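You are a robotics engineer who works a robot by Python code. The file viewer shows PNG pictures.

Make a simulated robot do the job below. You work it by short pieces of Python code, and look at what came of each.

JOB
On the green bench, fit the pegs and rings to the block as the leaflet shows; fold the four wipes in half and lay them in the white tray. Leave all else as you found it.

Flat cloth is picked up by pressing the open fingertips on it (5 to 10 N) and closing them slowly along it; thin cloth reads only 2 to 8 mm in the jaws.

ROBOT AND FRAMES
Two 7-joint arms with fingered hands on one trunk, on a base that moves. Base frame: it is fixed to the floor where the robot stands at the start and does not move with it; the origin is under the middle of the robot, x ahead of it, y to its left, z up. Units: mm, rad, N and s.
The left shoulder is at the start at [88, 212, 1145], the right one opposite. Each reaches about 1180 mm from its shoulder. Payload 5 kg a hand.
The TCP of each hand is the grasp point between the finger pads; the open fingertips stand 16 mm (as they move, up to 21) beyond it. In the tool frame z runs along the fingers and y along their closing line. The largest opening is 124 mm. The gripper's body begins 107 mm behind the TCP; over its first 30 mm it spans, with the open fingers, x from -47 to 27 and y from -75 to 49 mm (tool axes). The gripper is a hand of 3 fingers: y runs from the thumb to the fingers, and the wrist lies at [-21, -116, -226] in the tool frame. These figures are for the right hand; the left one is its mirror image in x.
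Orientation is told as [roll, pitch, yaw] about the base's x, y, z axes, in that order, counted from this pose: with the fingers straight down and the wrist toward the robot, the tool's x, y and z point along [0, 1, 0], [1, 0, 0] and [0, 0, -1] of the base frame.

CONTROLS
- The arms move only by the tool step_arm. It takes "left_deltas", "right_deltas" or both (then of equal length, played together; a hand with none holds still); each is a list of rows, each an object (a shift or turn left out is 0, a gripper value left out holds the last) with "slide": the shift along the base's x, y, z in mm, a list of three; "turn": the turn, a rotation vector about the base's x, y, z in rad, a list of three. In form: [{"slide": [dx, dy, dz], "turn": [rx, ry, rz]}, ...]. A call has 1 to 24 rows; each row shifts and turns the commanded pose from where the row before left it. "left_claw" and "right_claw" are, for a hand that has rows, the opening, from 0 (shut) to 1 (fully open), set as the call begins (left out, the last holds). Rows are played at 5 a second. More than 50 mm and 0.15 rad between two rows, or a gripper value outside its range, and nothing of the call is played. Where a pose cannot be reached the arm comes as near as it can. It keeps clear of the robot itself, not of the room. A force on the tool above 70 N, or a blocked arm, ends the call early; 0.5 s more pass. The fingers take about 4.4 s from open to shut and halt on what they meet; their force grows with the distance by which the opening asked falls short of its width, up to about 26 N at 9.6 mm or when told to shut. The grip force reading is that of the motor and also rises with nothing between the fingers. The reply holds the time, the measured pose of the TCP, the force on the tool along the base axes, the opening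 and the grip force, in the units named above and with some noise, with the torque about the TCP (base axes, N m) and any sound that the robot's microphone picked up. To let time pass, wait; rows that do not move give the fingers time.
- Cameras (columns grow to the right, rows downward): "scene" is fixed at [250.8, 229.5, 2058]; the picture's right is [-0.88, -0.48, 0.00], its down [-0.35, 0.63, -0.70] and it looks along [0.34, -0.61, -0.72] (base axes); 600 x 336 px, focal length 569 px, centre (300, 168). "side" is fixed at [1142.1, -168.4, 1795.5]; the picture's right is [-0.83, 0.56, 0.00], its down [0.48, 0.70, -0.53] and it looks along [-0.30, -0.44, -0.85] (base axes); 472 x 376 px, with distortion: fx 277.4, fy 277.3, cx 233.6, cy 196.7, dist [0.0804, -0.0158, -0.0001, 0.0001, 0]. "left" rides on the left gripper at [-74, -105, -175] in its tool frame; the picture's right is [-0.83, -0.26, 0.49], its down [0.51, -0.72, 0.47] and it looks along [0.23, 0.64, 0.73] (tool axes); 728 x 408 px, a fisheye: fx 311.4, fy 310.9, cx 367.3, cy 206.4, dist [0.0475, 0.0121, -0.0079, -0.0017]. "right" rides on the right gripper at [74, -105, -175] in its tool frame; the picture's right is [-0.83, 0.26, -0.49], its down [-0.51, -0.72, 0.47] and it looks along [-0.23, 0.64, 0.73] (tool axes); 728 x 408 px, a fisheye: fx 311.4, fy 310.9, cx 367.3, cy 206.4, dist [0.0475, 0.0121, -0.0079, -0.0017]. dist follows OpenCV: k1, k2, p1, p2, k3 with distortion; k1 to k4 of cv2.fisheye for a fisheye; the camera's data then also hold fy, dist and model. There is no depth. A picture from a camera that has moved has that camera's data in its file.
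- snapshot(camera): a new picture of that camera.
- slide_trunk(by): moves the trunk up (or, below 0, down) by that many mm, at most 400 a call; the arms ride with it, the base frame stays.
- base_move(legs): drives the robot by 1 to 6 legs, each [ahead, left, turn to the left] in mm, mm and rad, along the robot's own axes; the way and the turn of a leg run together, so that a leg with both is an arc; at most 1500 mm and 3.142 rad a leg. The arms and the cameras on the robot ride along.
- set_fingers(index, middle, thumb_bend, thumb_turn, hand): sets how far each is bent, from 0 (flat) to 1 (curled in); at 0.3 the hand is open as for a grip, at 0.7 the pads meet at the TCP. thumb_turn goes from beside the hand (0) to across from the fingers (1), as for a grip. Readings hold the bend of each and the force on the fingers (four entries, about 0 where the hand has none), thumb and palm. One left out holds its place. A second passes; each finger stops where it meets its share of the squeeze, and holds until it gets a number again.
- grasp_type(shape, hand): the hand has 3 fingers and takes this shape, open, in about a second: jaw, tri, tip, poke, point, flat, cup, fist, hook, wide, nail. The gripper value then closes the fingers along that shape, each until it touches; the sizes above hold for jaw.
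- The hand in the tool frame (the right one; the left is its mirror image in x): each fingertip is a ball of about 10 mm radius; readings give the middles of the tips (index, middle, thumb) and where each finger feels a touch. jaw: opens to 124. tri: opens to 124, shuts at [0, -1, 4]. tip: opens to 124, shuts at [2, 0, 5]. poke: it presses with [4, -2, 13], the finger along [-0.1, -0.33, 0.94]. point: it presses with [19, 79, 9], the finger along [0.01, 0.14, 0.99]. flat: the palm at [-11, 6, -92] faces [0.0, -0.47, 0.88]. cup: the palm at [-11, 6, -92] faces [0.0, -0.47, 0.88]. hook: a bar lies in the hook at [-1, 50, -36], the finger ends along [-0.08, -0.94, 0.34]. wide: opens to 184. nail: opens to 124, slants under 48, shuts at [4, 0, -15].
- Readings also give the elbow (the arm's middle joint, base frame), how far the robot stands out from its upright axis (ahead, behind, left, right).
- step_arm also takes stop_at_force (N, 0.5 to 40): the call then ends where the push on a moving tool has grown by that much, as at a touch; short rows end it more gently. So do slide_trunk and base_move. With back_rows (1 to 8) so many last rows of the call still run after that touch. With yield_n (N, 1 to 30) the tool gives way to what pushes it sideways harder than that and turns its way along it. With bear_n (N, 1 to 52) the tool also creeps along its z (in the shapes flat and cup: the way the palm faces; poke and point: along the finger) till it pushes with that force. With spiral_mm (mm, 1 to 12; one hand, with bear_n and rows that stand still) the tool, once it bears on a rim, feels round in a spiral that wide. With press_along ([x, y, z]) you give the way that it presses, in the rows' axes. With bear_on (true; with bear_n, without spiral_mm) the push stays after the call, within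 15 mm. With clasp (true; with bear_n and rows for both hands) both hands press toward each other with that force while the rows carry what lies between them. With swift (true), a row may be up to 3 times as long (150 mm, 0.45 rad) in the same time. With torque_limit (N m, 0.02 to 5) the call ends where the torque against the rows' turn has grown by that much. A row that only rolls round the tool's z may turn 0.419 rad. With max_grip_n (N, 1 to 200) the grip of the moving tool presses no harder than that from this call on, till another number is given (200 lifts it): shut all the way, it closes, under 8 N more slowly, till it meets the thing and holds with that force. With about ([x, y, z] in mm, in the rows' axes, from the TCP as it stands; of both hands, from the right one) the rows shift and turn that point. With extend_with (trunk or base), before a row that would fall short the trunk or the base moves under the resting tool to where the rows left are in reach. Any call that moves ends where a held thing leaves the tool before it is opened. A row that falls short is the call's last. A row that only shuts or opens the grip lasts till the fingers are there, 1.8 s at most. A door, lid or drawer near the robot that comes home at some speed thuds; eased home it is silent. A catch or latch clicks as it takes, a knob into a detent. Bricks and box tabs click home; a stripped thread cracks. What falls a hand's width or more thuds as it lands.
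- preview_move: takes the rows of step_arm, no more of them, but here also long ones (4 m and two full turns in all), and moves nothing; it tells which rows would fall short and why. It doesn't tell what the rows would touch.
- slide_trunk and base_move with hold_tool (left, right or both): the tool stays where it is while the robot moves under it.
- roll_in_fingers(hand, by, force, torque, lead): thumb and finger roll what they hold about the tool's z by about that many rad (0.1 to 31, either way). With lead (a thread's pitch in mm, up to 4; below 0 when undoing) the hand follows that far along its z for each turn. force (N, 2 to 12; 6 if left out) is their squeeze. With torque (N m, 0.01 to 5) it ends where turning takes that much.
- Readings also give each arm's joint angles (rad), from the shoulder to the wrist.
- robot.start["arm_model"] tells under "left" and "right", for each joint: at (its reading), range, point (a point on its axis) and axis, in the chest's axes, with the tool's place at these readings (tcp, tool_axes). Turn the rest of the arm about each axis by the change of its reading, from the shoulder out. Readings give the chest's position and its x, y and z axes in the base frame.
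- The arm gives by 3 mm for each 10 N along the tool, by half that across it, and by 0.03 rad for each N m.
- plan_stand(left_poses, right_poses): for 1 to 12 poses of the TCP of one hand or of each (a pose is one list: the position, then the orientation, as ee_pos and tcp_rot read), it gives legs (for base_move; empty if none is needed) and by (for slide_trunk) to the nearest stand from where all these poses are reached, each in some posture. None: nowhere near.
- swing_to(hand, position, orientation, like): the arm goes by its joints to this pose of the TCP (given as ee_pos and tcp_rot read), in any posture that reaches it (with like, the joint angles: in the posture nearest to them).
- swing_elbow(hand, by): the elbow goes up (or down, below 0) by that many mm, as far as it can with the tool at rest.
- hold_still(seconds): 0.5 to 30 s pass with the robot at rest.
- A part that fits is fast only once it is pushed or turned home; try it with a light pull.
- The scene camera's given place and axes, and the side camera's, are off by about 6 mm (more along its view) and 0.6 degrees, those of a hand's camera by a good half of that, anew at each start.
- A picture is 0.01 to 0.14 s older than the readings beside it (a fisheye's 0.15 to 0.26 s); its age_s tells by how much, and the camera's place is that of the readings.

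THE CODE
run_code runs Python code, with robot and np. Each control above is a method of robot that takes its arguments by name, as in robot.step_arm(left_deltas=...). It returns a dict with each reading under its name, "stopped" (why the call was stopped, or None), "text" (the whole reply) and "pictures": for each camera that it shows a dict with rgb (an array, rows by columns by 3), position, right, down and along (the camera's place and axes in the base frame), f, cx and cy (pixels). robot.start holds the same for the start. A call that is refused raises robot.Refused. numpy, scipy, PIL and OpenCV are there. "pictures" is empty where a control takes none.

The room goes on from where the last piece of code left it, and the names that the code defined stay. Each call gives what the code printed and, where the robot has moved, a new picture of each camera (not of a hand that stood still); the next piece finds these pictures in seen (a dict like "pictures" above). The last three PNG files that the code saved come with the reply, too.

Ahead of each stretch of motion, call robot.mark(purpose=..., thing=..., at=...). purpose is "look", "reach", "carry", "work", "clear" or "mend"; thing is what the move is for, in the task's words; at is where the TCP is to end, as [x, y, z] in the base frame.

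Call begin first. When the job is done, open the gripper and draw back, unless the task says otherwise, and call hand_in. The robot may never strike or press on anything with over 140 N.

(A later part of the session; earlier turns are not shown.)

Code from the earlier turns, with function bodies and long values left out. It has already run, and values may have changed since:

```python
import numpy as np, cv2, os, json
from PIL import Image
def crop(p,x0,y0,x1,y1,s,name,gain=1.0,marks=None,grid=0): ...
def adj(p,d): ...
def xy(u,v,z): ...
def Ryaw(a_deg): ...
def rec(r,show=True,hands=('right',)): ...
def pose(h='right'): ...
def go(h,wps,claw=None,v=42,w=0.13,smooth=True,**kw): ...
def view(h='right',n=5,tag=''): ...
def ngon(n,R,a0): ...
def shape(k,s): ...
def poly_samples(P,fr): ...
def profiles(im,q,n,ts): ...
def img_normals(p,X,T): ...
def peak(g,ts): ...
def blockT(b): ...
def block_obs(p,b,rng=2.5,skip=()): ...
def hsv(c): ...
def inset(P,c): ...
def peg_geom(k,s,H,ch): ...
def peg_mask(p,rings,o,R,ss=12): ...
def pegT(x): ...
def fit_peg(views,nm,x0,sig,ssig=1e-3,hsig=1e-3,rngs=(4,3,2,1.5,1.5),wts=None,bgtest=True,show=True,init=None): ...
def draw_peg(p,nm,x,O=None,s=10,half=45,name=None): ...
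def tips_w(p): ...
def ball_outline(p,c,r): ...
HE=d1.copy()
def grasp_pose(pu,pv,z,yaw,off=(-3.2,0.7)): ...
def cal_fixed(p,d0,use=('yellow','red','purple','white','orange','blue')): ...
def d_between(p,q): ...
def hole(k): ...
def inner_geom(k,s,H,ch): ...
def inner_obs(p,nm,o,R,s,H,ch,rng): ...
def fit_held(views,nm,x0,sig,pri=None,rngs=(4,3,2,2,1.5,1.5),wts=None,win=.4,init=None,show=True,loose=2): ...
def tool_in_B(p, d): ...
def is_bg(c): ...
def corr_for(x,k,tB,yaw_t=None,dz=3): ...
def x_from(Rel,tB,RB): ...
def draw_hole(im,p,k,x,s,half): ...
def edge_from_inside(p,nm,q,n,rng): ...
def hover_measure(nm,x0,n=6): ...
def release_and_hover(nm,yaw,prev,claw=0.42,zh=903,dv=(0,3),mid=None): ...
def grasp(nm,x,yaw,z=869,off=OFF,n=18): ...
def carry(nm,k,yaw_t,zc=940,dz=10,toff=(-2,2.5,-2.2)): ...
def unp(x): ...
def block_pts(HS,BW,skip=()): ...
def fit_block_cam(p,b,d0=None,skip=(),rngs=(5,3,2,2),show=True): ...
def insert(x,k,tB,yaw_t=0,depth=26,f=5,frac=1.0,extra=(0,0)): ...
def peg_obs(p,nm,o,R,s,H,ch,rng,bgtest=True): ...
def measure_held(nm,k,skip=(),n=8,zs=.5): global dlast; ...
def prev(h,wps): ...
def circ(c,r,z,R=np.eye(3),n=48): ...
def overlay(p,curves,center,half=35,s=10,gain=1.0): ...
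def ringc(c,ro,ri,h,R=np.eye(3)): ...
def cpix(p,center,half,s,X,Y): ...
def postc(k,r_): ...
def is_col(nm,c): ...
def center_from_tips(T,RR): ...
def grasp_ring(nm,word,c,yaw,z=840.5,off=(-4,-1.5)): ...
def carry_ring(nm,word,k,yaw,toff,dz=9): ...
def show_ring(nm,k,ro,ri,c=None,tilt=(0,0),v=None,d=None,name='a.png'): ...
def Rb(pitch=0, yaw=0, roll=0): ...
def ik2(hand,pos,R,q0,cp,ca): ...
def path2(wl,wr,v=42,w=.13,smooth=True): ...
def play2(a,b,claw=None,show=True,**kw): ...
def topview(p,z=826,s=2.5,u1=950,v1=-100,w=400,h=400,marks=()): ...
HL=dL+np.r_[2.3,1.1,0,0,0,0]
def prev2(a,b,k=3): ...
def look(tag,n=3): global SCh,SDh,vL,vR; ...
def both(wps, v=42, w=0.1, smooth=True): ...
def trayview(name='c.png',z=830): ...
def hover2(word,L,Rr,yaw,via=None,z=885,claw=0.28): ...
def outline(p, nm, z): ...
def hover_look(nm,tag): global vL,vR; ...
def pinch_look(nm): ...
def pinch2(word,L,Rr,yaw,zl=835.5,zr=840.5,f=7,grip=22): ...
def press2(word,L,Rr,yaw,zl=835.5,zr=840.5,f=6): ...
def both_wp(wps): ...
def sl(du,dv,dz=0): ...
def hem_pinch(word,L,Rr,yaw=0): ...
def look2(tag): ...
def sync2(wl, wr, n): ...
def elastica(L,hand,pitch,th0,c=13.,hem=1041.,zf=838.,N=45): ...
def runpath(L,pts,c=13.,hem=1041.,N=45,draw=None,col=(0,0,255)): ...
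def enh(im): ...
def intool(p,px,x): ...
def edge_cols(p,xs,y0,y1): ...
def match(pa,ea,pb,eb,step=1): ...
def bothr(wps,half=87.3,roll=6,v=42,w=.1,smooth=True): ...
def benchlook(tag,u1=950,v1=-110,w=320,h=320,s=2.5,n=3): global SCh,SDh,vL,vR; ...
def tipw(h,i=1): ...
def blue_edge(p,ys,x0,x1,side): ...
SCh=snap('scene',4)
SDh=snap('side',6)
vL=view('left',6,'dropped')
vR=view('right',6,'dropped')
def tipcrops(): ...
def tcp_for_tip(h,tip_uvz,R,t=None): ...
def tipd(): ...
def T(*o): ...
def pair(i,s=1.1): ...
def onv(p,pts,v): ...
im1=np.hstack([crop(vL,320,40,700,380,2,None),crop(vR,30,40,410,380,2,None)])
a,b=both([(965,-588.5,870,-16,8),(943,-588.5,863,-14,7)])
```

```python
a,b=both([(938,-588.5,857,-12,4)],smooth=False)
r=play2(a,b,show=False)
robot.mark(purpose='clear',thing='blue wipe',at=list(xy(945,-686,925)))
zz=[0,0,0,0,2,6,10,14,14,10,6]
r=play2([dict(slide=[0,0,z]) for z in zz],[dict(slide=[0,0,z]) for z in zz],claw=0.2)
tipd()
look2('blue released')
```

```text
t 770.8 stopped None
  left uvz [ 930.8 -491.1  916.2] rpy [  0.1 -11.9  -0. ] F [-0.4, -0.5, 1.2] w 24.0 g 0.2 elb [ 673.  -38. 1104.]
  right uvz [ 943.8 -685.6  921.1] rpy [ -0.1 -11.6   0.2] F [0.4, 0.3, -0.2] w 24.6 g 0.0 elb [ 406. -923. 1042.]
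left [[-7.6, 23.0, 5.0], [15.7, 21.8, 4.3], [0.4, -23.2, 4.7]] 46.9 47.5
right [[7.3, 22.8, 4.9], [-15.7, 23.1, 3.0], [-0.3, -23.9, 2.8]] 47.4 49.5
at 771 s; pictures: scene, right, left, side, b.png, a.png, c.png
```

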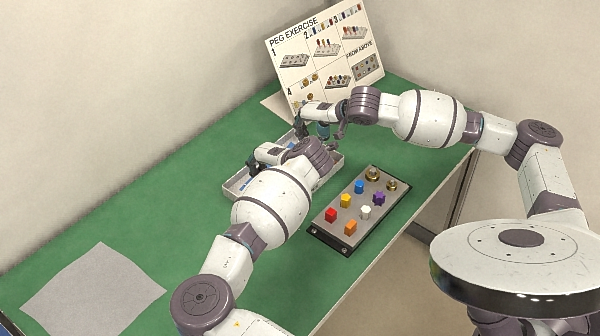

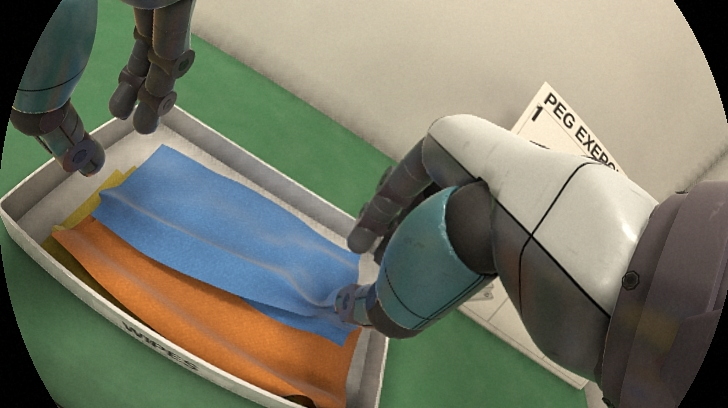

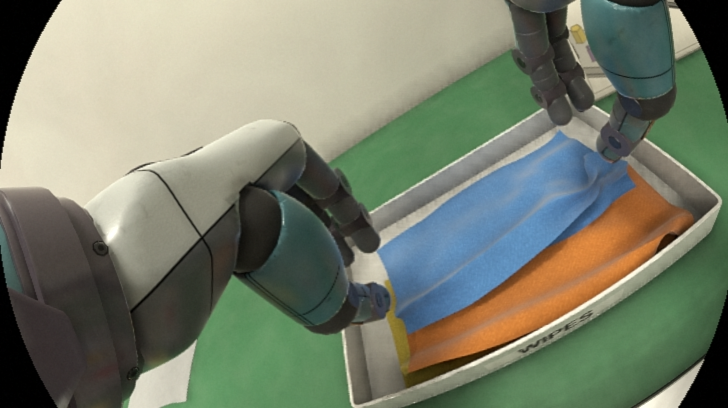

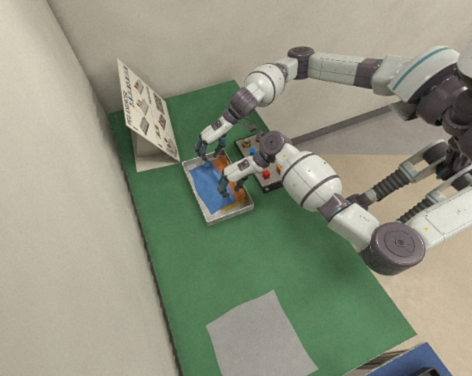

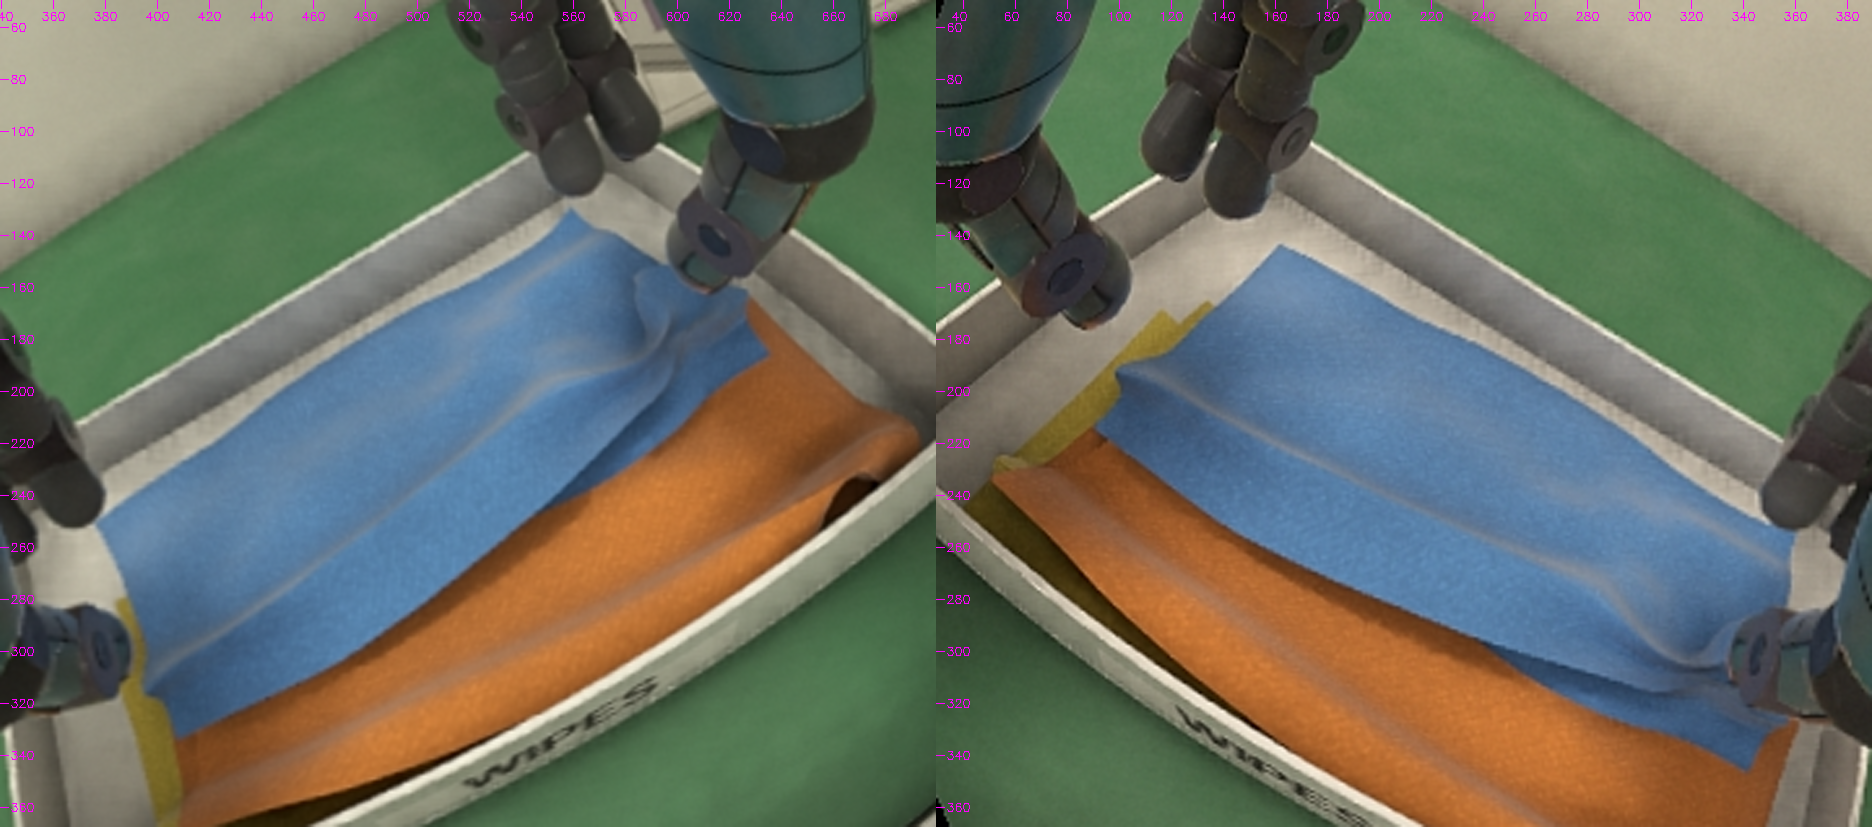

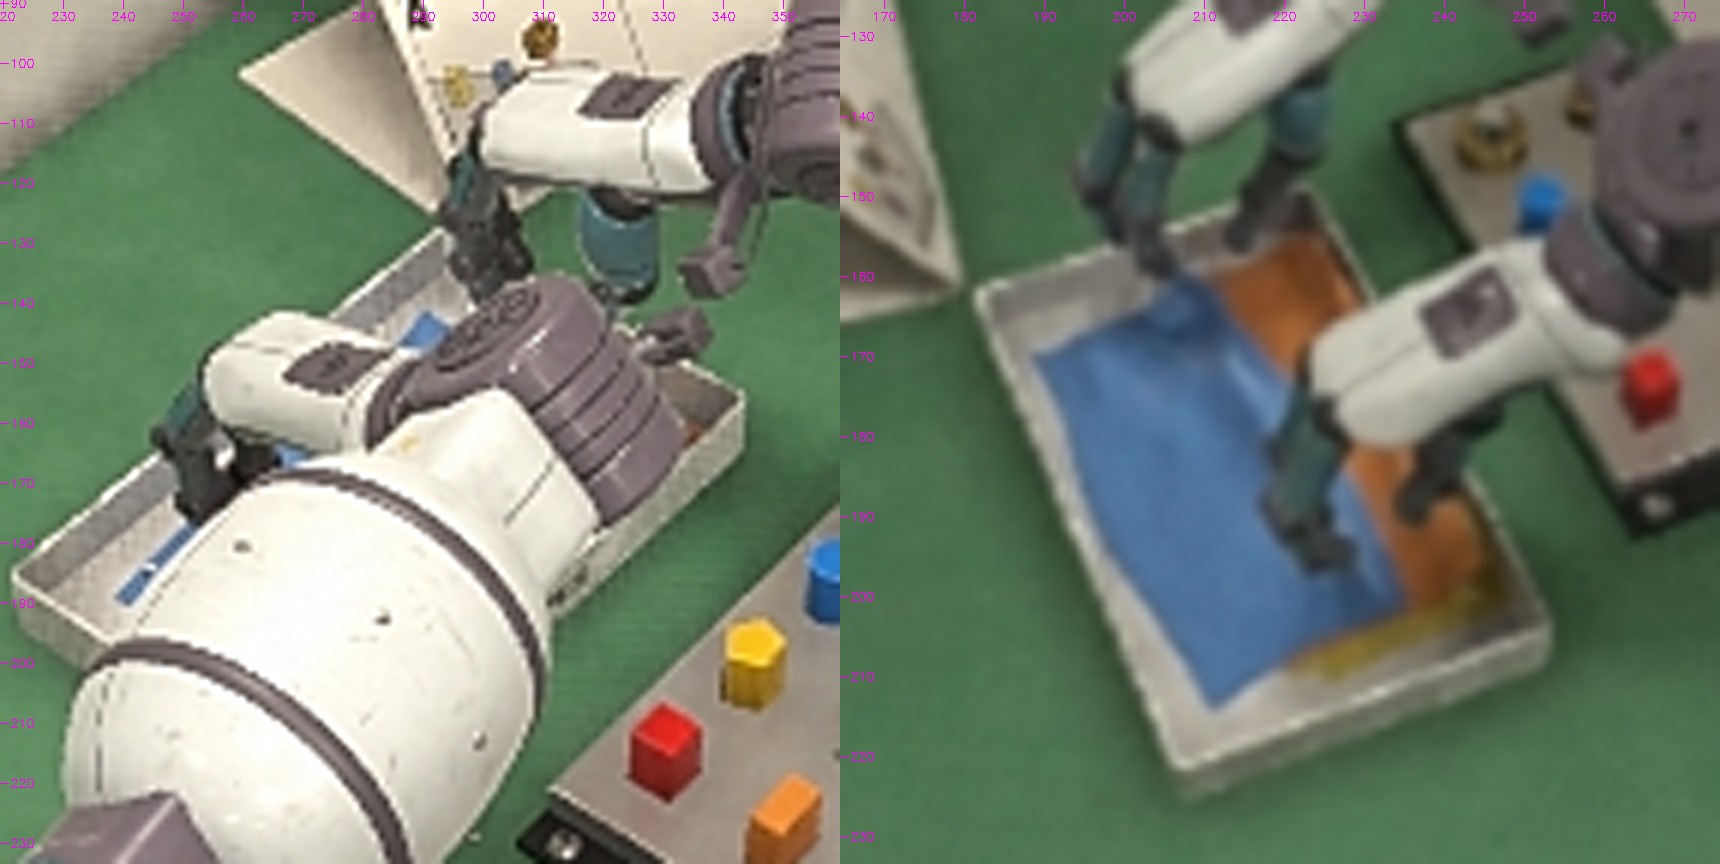

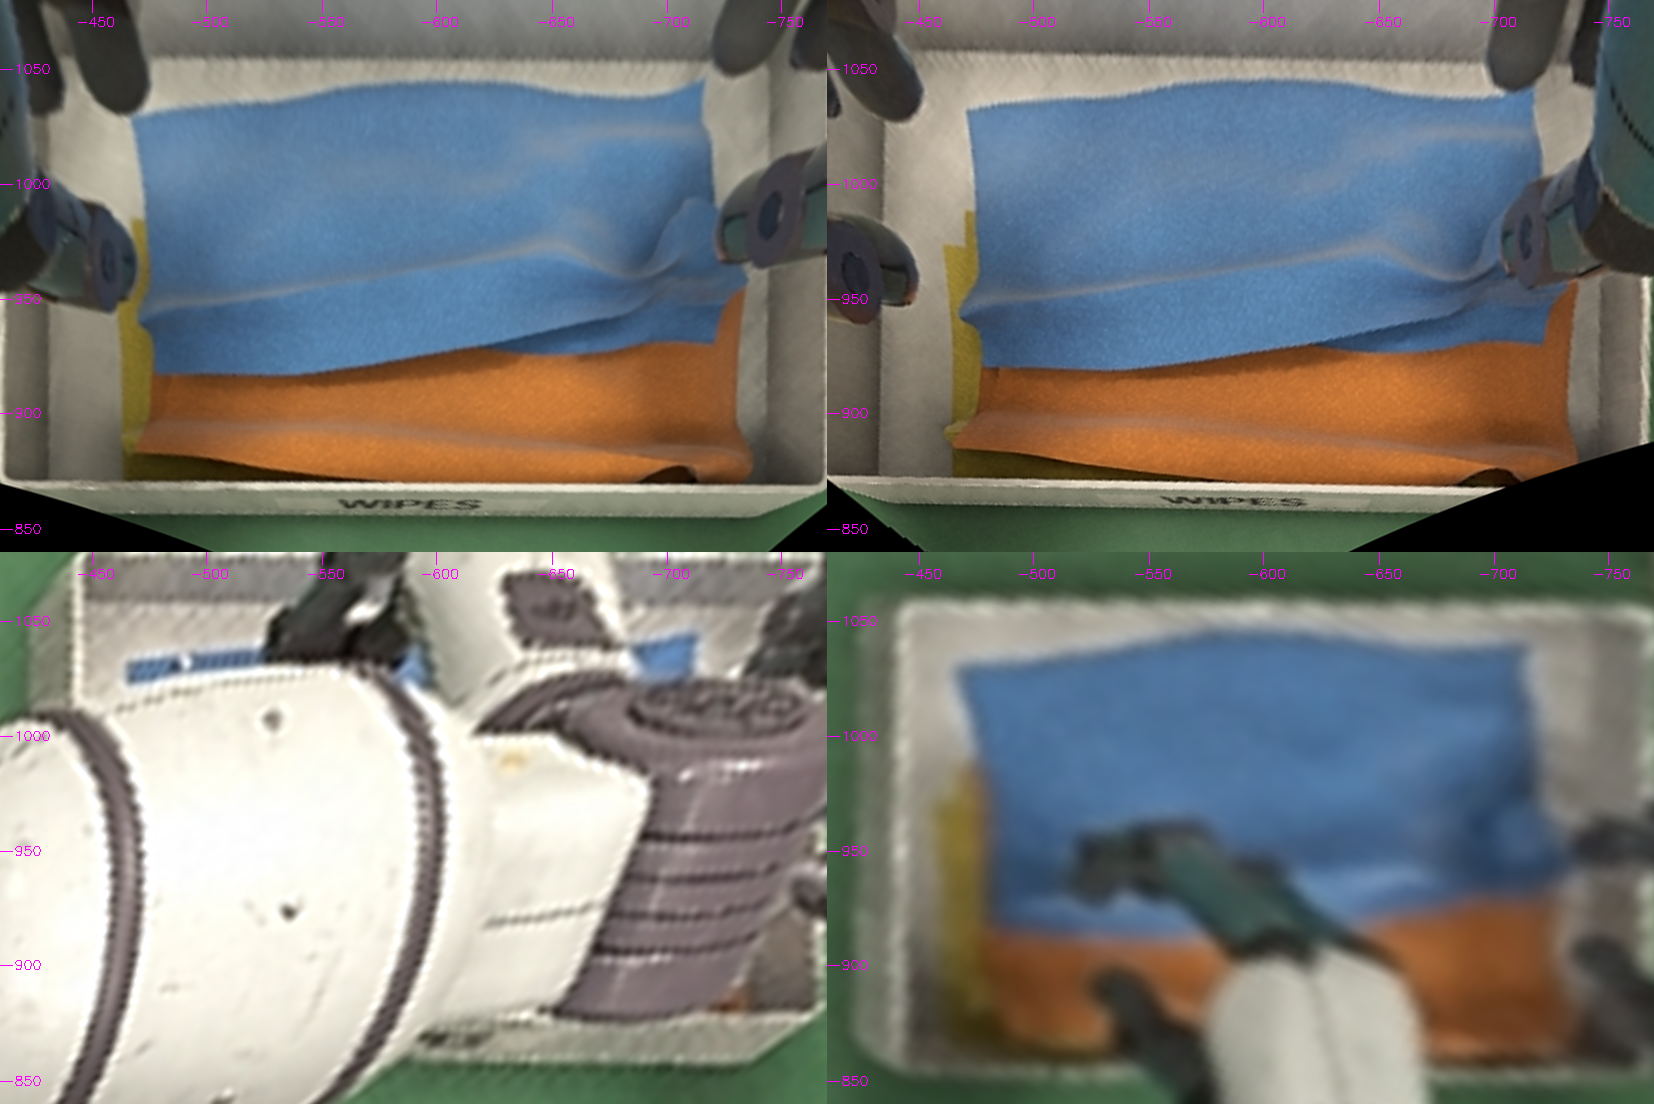

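```python
vL2=view('left',12,'blue rel'); vR2=view('right',12,'blue rel')
def enh(p,x0,y0,x1,y1,s):
    c=crop(p,x0,y0,x1,y1,s,None,grid=20).astype(np.float32)
    g=cv2.GaussianBlur(c,(0,0),s*3); return np.clip(c*1.15+(c-g)*1.5,0,255).astype(np.uint8)
Image.fromarray(np.vstack([np.hstack([enh(vL2,355,240,455,340,8),enh(vR2,80,130,180,230,8)]),np.hstack([enh(vL2,545,115,645,215,8),enh(vR2,285,245,385,345,8)])])).save('a.png')
im=topview(adj(vR2,HE),z=832,u1=1060,v1=-450,w=300,h=160,s=5).astype(np.float32); im2=topview(adj(vL2,HL),z=828,u1=1060,v1=-450,w=300,h=160,s=5).astype(np.float32)
def hp(im):
    g=cv2.GaussianBlur(im,(0,0),4); g2=cv2.GaussianBlur(im,(0,0),40); return np.clip(g+(g-g2)*2.5,0,255).astype(np.uint8)
Image.fromarray(np.vstack([hp(im2),hp(im)])).save('b.png')
```

```text
at 771 s; pictures: a.png, b.png
```

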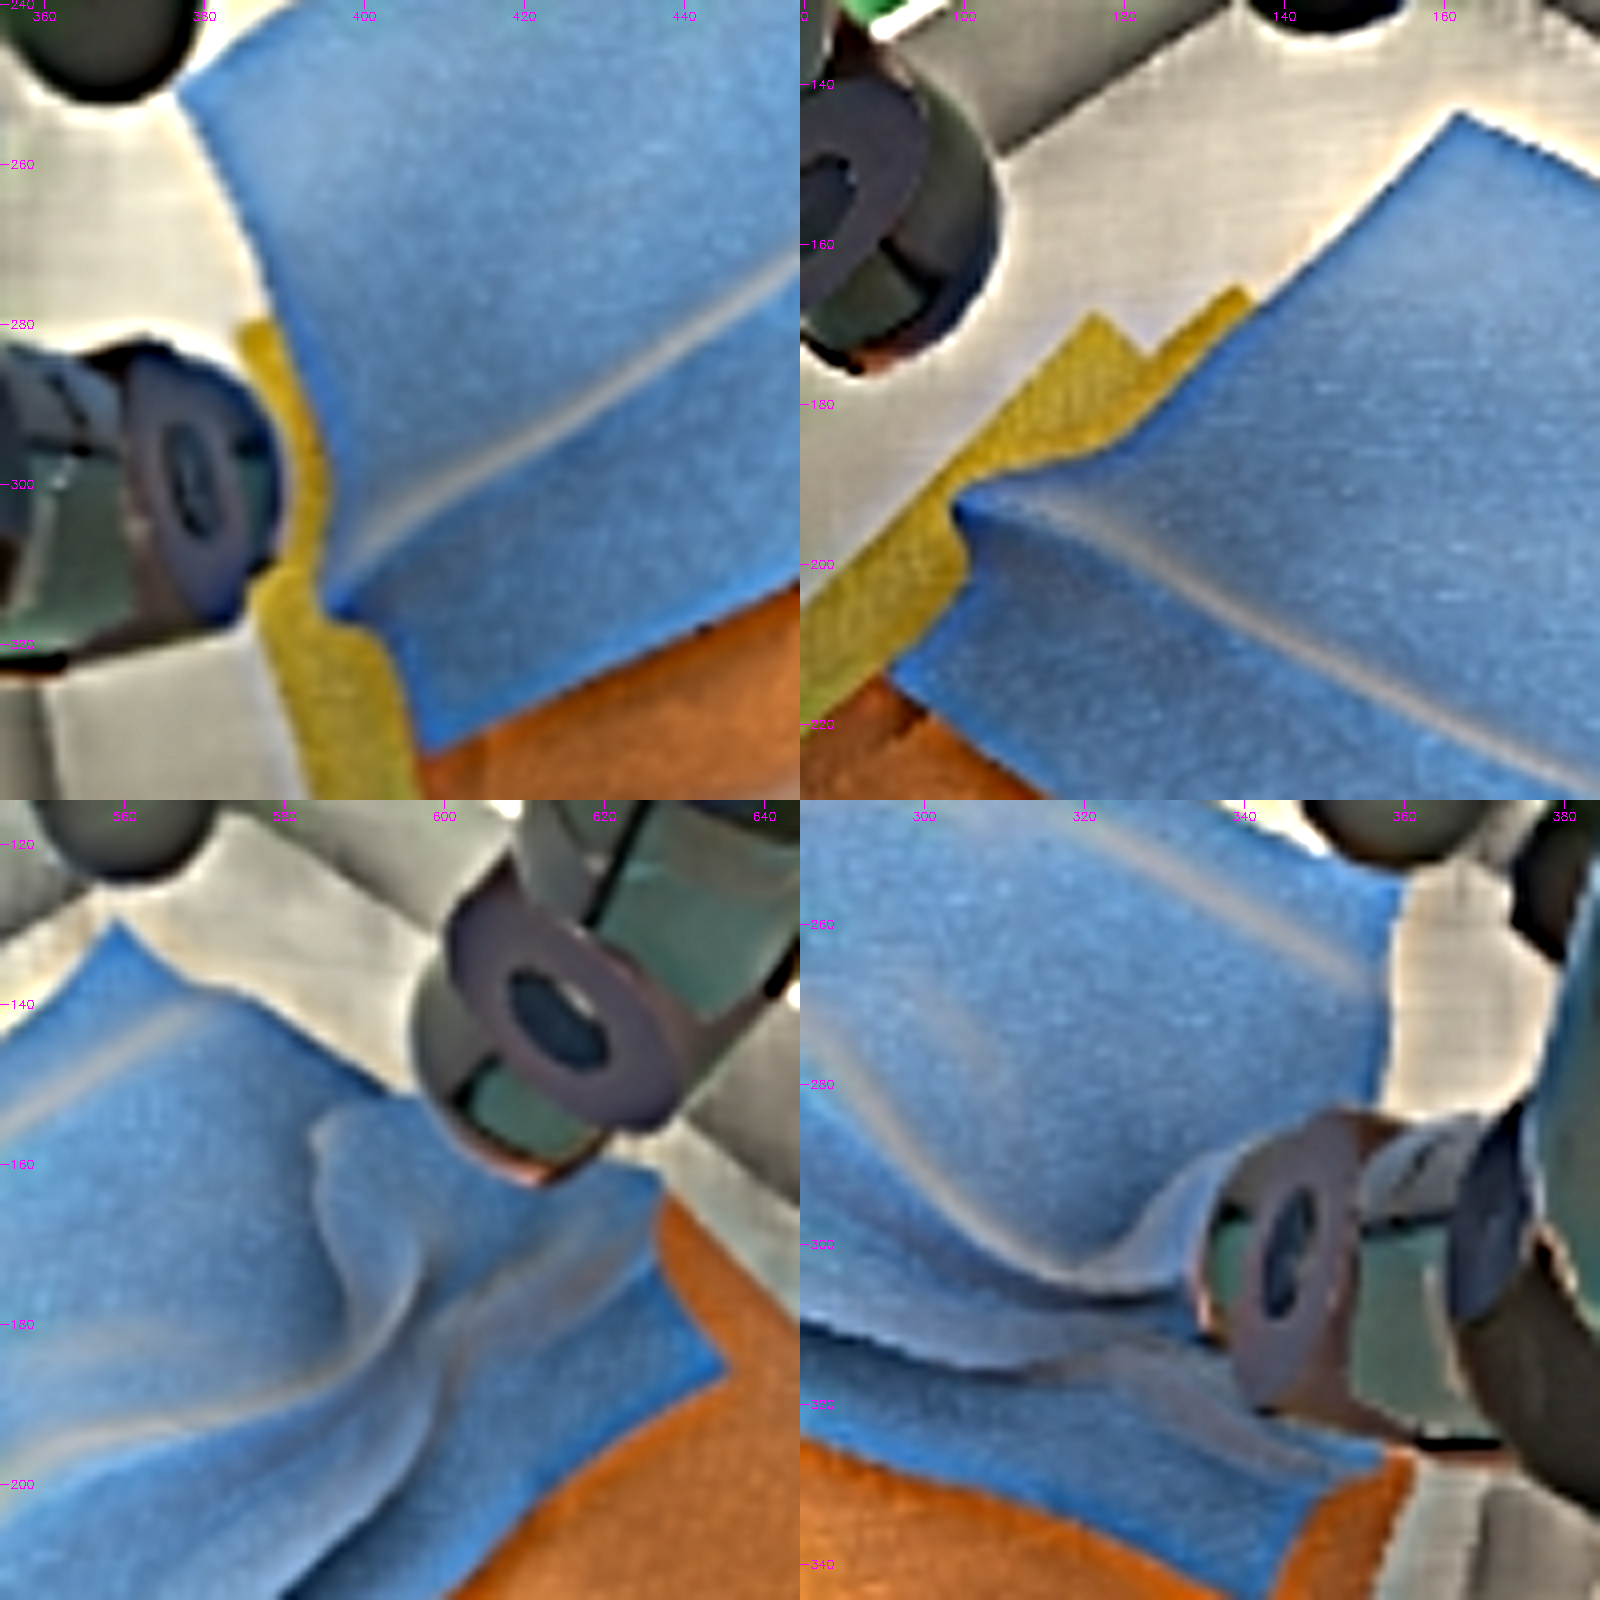

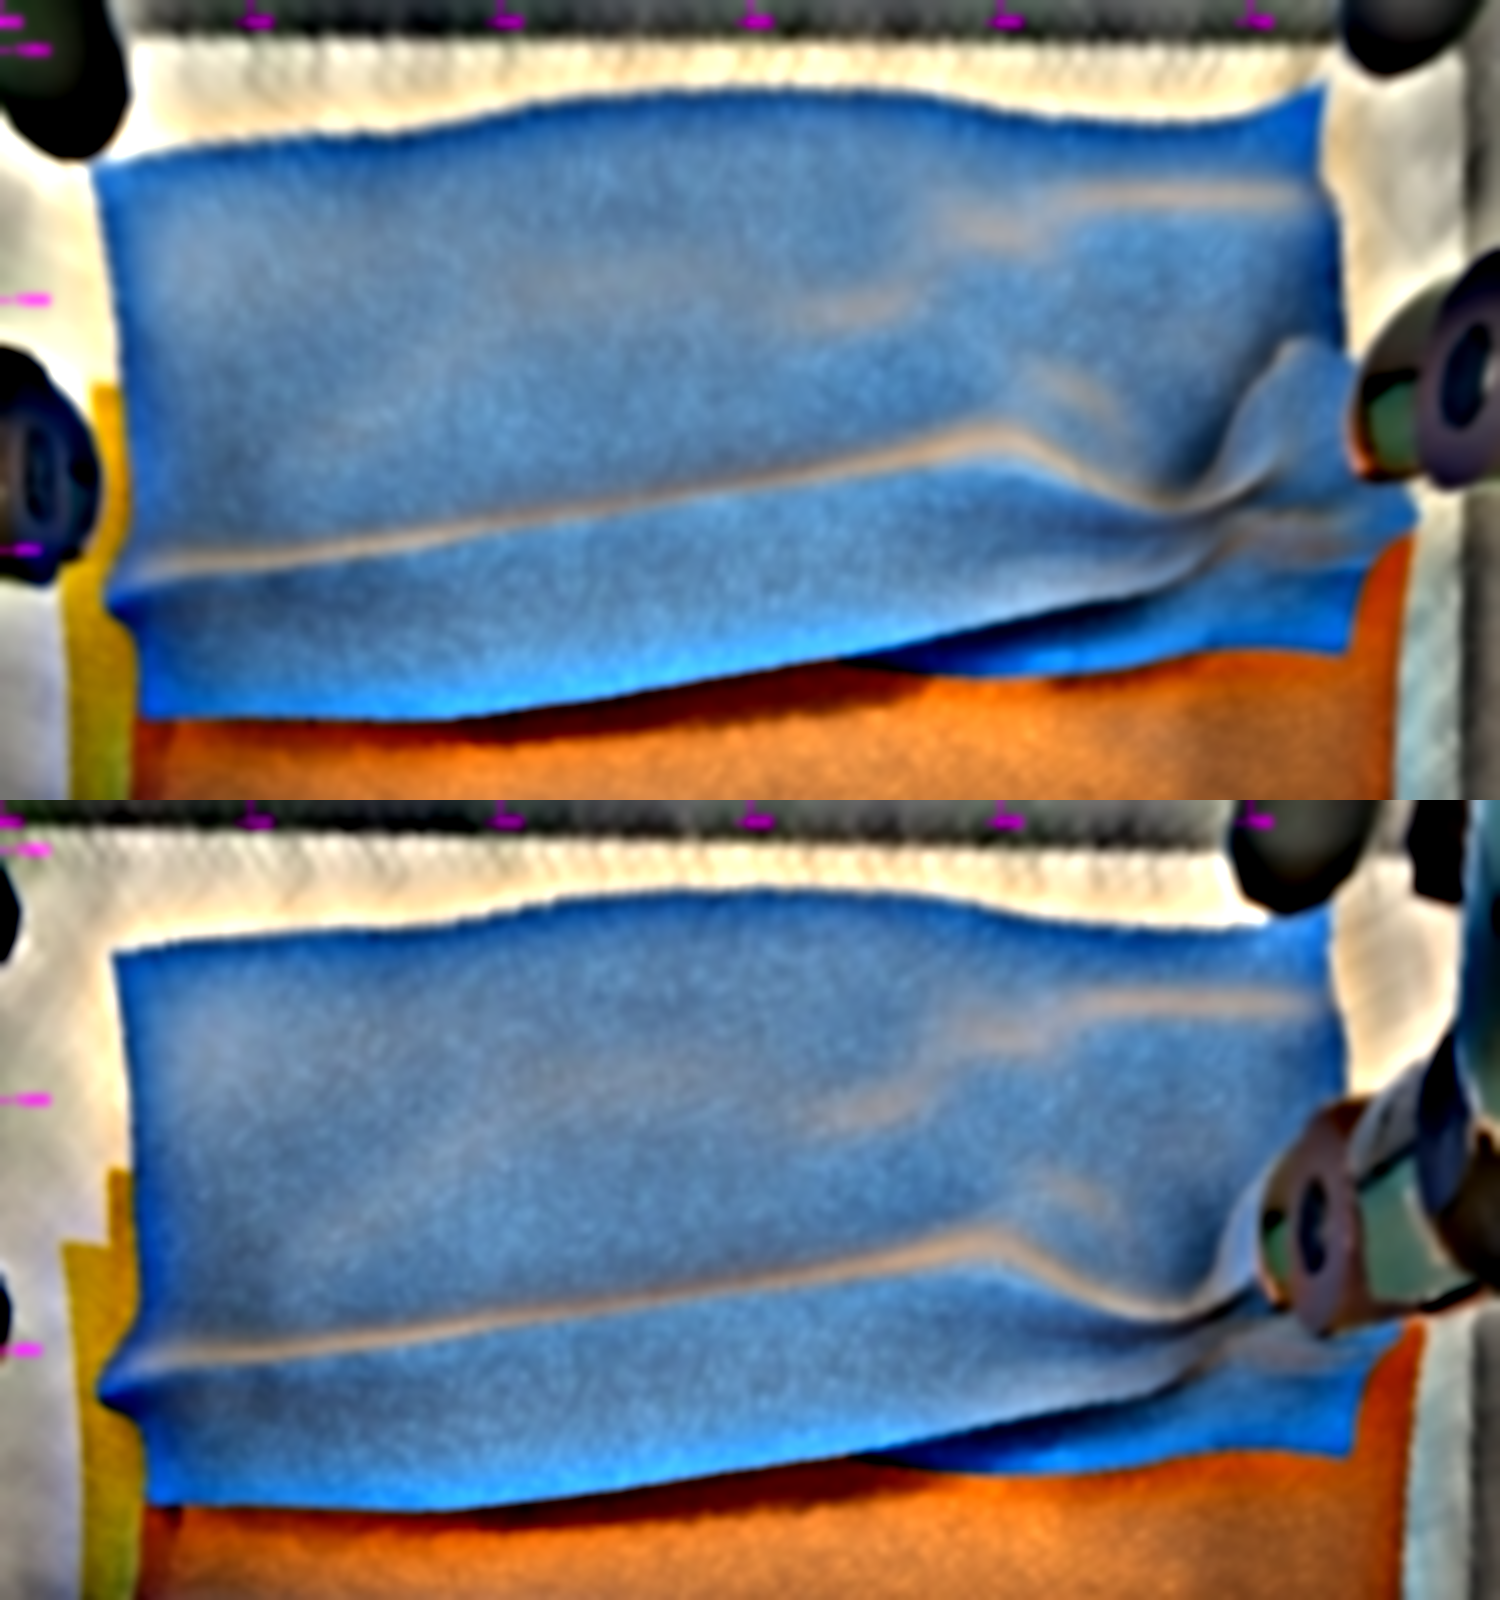

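```python
L=(1049,112); Rr=(1060,-87); YG=2.4
robot.mark(purpose='reach',thing='grey wipe',at=list(xy(*Rr,842)))
wl=[(xy(945,-440,935),Rb(-10,0)),(xy(1035,60,925),Rb(0,YG)),(xy(*L,900),Rb(0,YG)),(xy(*L,872),Rb(0,YG))]
wr=[(xy(957,-636,939),Rb(-10,0)),(xy(1046,-139,929),Rb(0,YG)),(xy(*Rr,904),Rb(0,YG)),(xy(*Rr,876),Rb(0,YG))]
a,b=sync2(wl,wr,[2,12,2,2]); prev2(a,b)
print(max(np.linalg.norm(x['slide']) for x in a+b))
```

```text
20 every row is in reach
left fingertips at the last pose, as now bent (base frame): [[1072.0, -101.0, 867.0], [1075.0, -78.0, 867.0], [1029.0, -87.0, 868.0]]
right fingertips at the last pose, as now bent (base frame): [[1047.0, -284.0, 871.0], [1044.0, -307.0, 872.0], [1000.0, -285.0, 872.0]]
42.344486719708364
at 771 s; pictures: scene, side
```

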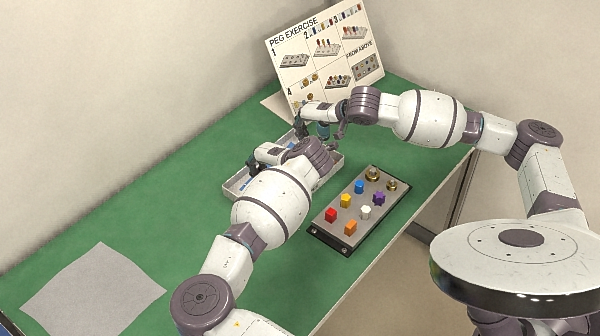

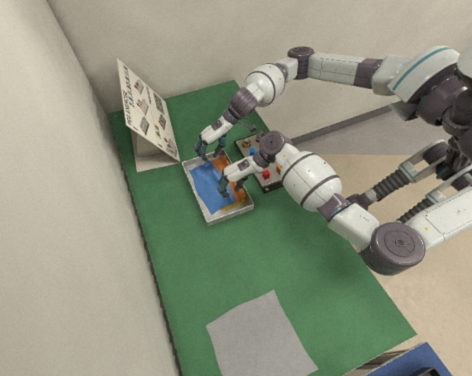

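```python
r=play2(a,b,claw=0.41)
for h in('left','right'): print(h,[tipw(h,i).round(1) for i in range(3)])
benchlook('g0',u1=1230,v1=185,w=340,h=340,s=2.2)
Image.fromarray(np.vstack([np.hstack([crop(SCh,215,120,350,235,6,None),crop(SDh,172,140,262,226,8.03,None)[:690]])])).save('b.png')
```

```text
t 775.2 stopped None
  left uvz [1049.4  111.8  871.6] rpy [0.  0.  2.3] F [-0.4, 0.0, 1.4] w 49.2 g 0.1 elb [ 515.  276. 1103.]
  right uvz [1060.4  -88.1  875.5] rpy [-0.2 -0.2  2.2] F [0.5, 0.2, -0.1] w 47.1 g 0.1 elb [ 668. -458. 1071.]
left [array([1085.1,  105.1,  867.2]), array([1083.5,  130.2,  866.9]), array([1013.5,  110.6,  867.8])]
right [array([1095.1,  -78.6,  871.1]), array([1095.9, -102.9,  870.5]), array([1024. ,  -89.4,  871.8])]
at 775 s; pictures: scene, right, left, side, a.png, b.png
```

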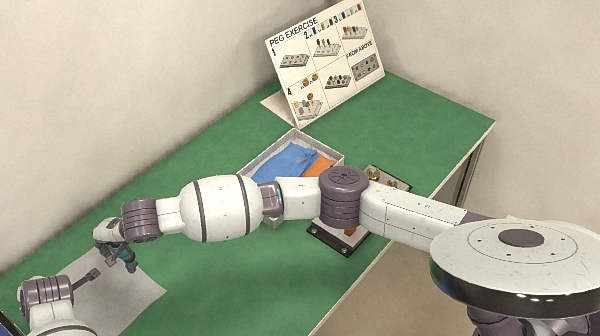

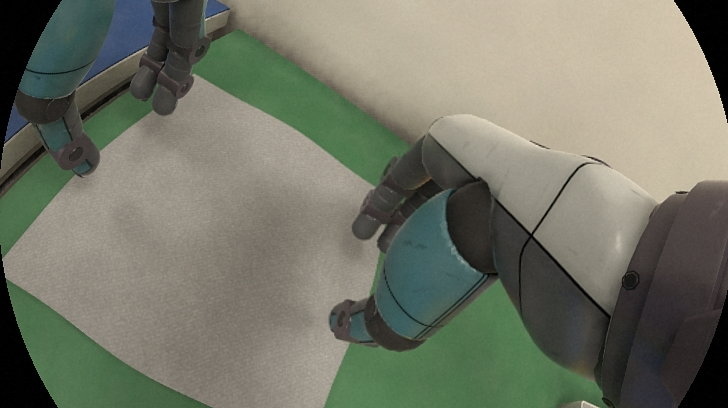

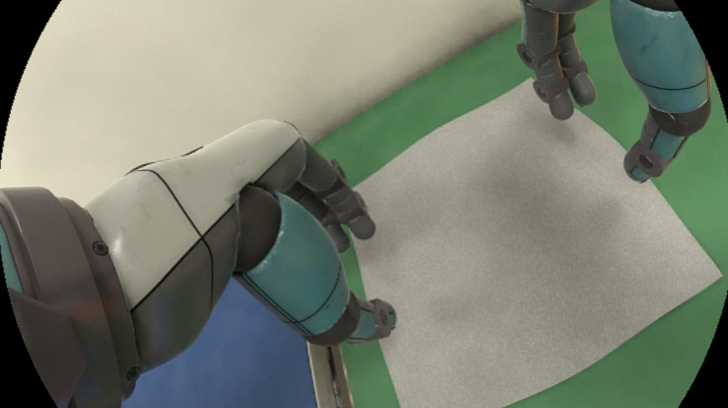

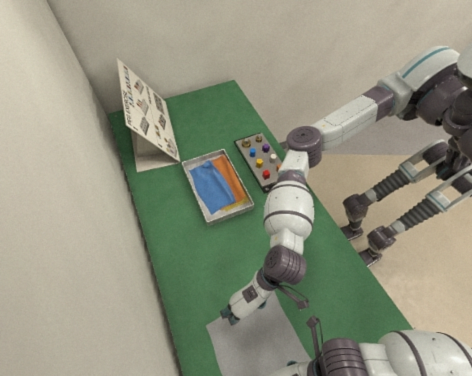

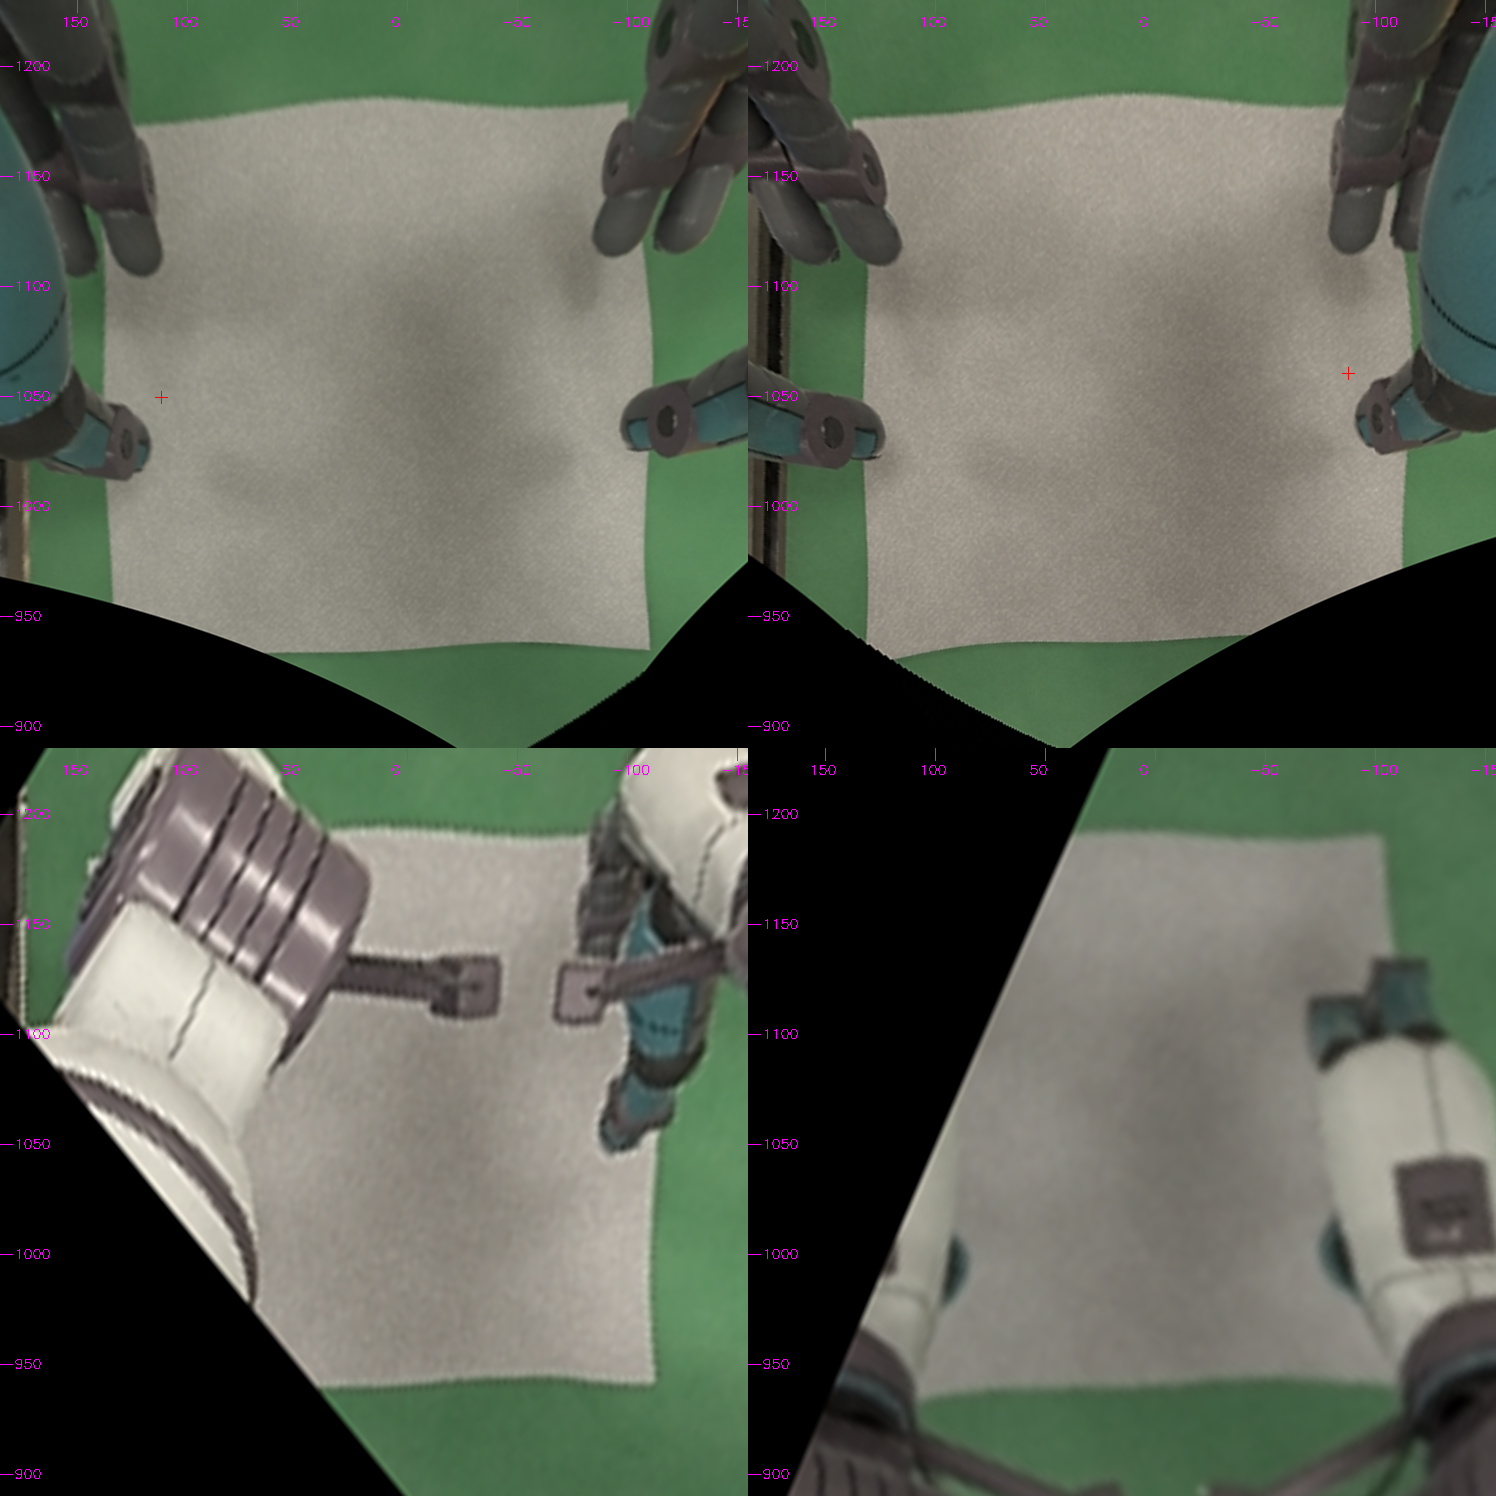

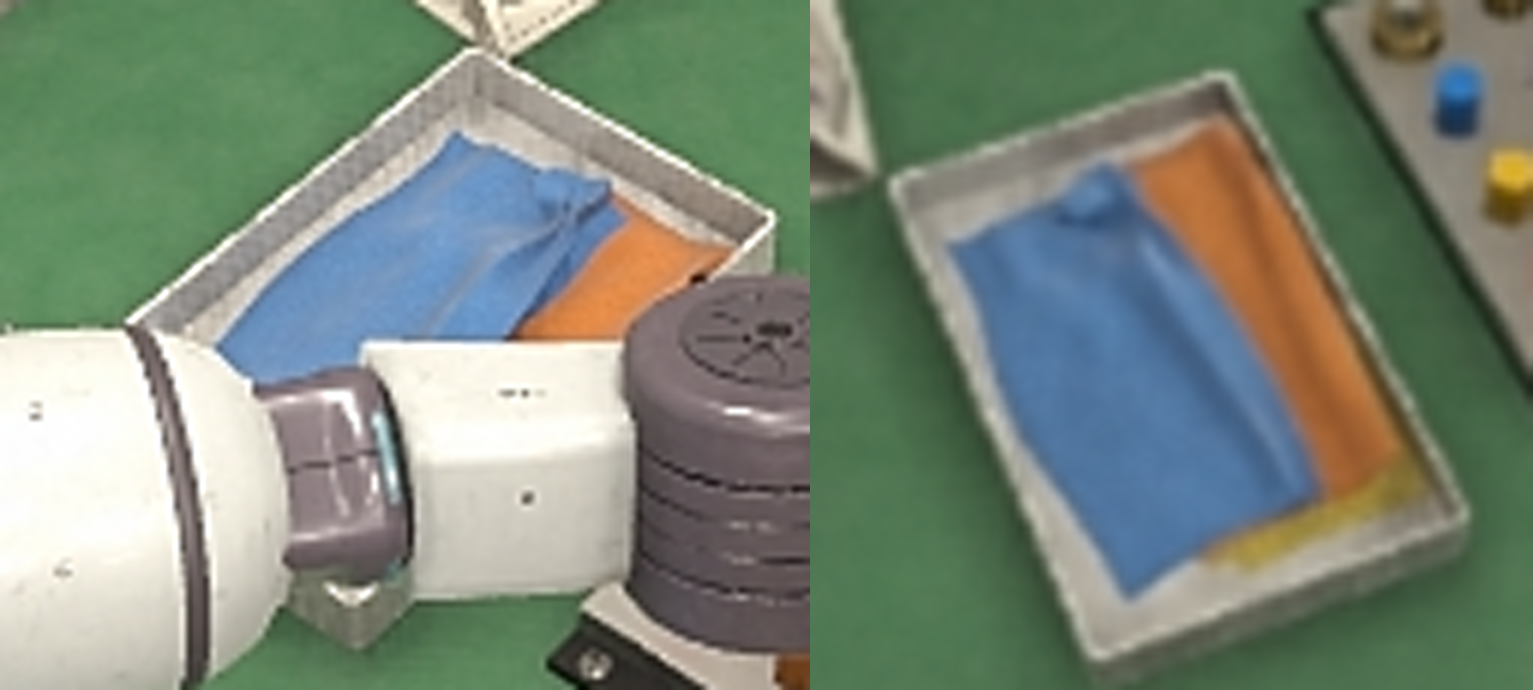

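```python
L=(1052,113); Rr=(1063,-88.5)
robot.mark(purpose='reach',thing='grey wipe',at=list(xy(*Rr,840)))
a,b=path2([(xy(*L,848),Rb(0,YG),12),(xy(*L,839),Rb(0,YG),5)],[(xy(*Rr,852),Rb(0,YG),12),(xy(*Rr,843.5),Rb(0,YG),5)],smooth=False)
r=play2(a,b,show=False)
r=play2([{}]*7,[{}]*7,bear_n=7.5)
if min(r['left_contact_force'][2],r['right_contact_force'][2])<5: r=play2([{}]*4,[{}]*4,bear_n=7.5)
for h in('left','right'): print(h,[tipw(h,i).round(1) for i in range(3)])
if min(r['left_contact_force'][2],r['right_contact_force'][2])>4:
    robot.mark(purpose='work',thing='grey wipe',at=list(pose('right')[0]))
    r=play2([{}]*10,[{}]*10,claw=0.0,bear_n=7.5,max_grip_n=22)
tipd()
benchlook('g1',u1=1230,v1=185,w=340,h=340,s=2.2)
tipcrops()
```

```text
t 778.4 stopped None
  left uvz [1051.8  113.6  835.6] rpy [ 0.  -0.3  2.5] F [-0.1, 0.7, 7.2] w 51.3 g 0.0 elb [ 516.  273. 1088.]
  right uvz [1063.6  -88.6  839.8] rpy [ 0.2 -0.4  2.7] F [1.8, -0.3, 5.3] w 52.2 g 0.1 elb [ 668. -459. 1071.]
left [array([1086.6,  106.1,  831.1]), array([1085.5,  129.6,  830.8]), array([1014.9,  112.2,  832.3])]
right [array([1098.5,  -78.2,  835.2]), array([1099.3, -103. ,  834.8]), array([1027.1,  -90.5,  836.3])]
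t 783.1 stopped None
  left uvz [1051.   112.   835.1] rpy [-0.1  0.   2.4] F [-1.2, -2.3, 8.1] w 7.2 g 21.9 elb [ 517.  272. 1088.]
  right uvz [1062.3  -87.6  838.5] rpy [ 0.3 -0.2  2.7] F [1.4, 2.0, 5.5] w 0.0 g 22.0 elb [ 668. -458. 1069.]
left [[-9.1, 17.7, 4.5], [14.8, 9.1, 3.0], [-2.5, 1.0, -0.2]] 18.6 19.4
right [[6.6, 0.4, 3.8], [-16.0, 7.2, 3.3], [-5.3, -2.9, 0.2]] 12.9 15.0
at 783 s; pictures: scene, right, left, side, a.png, b.png
```

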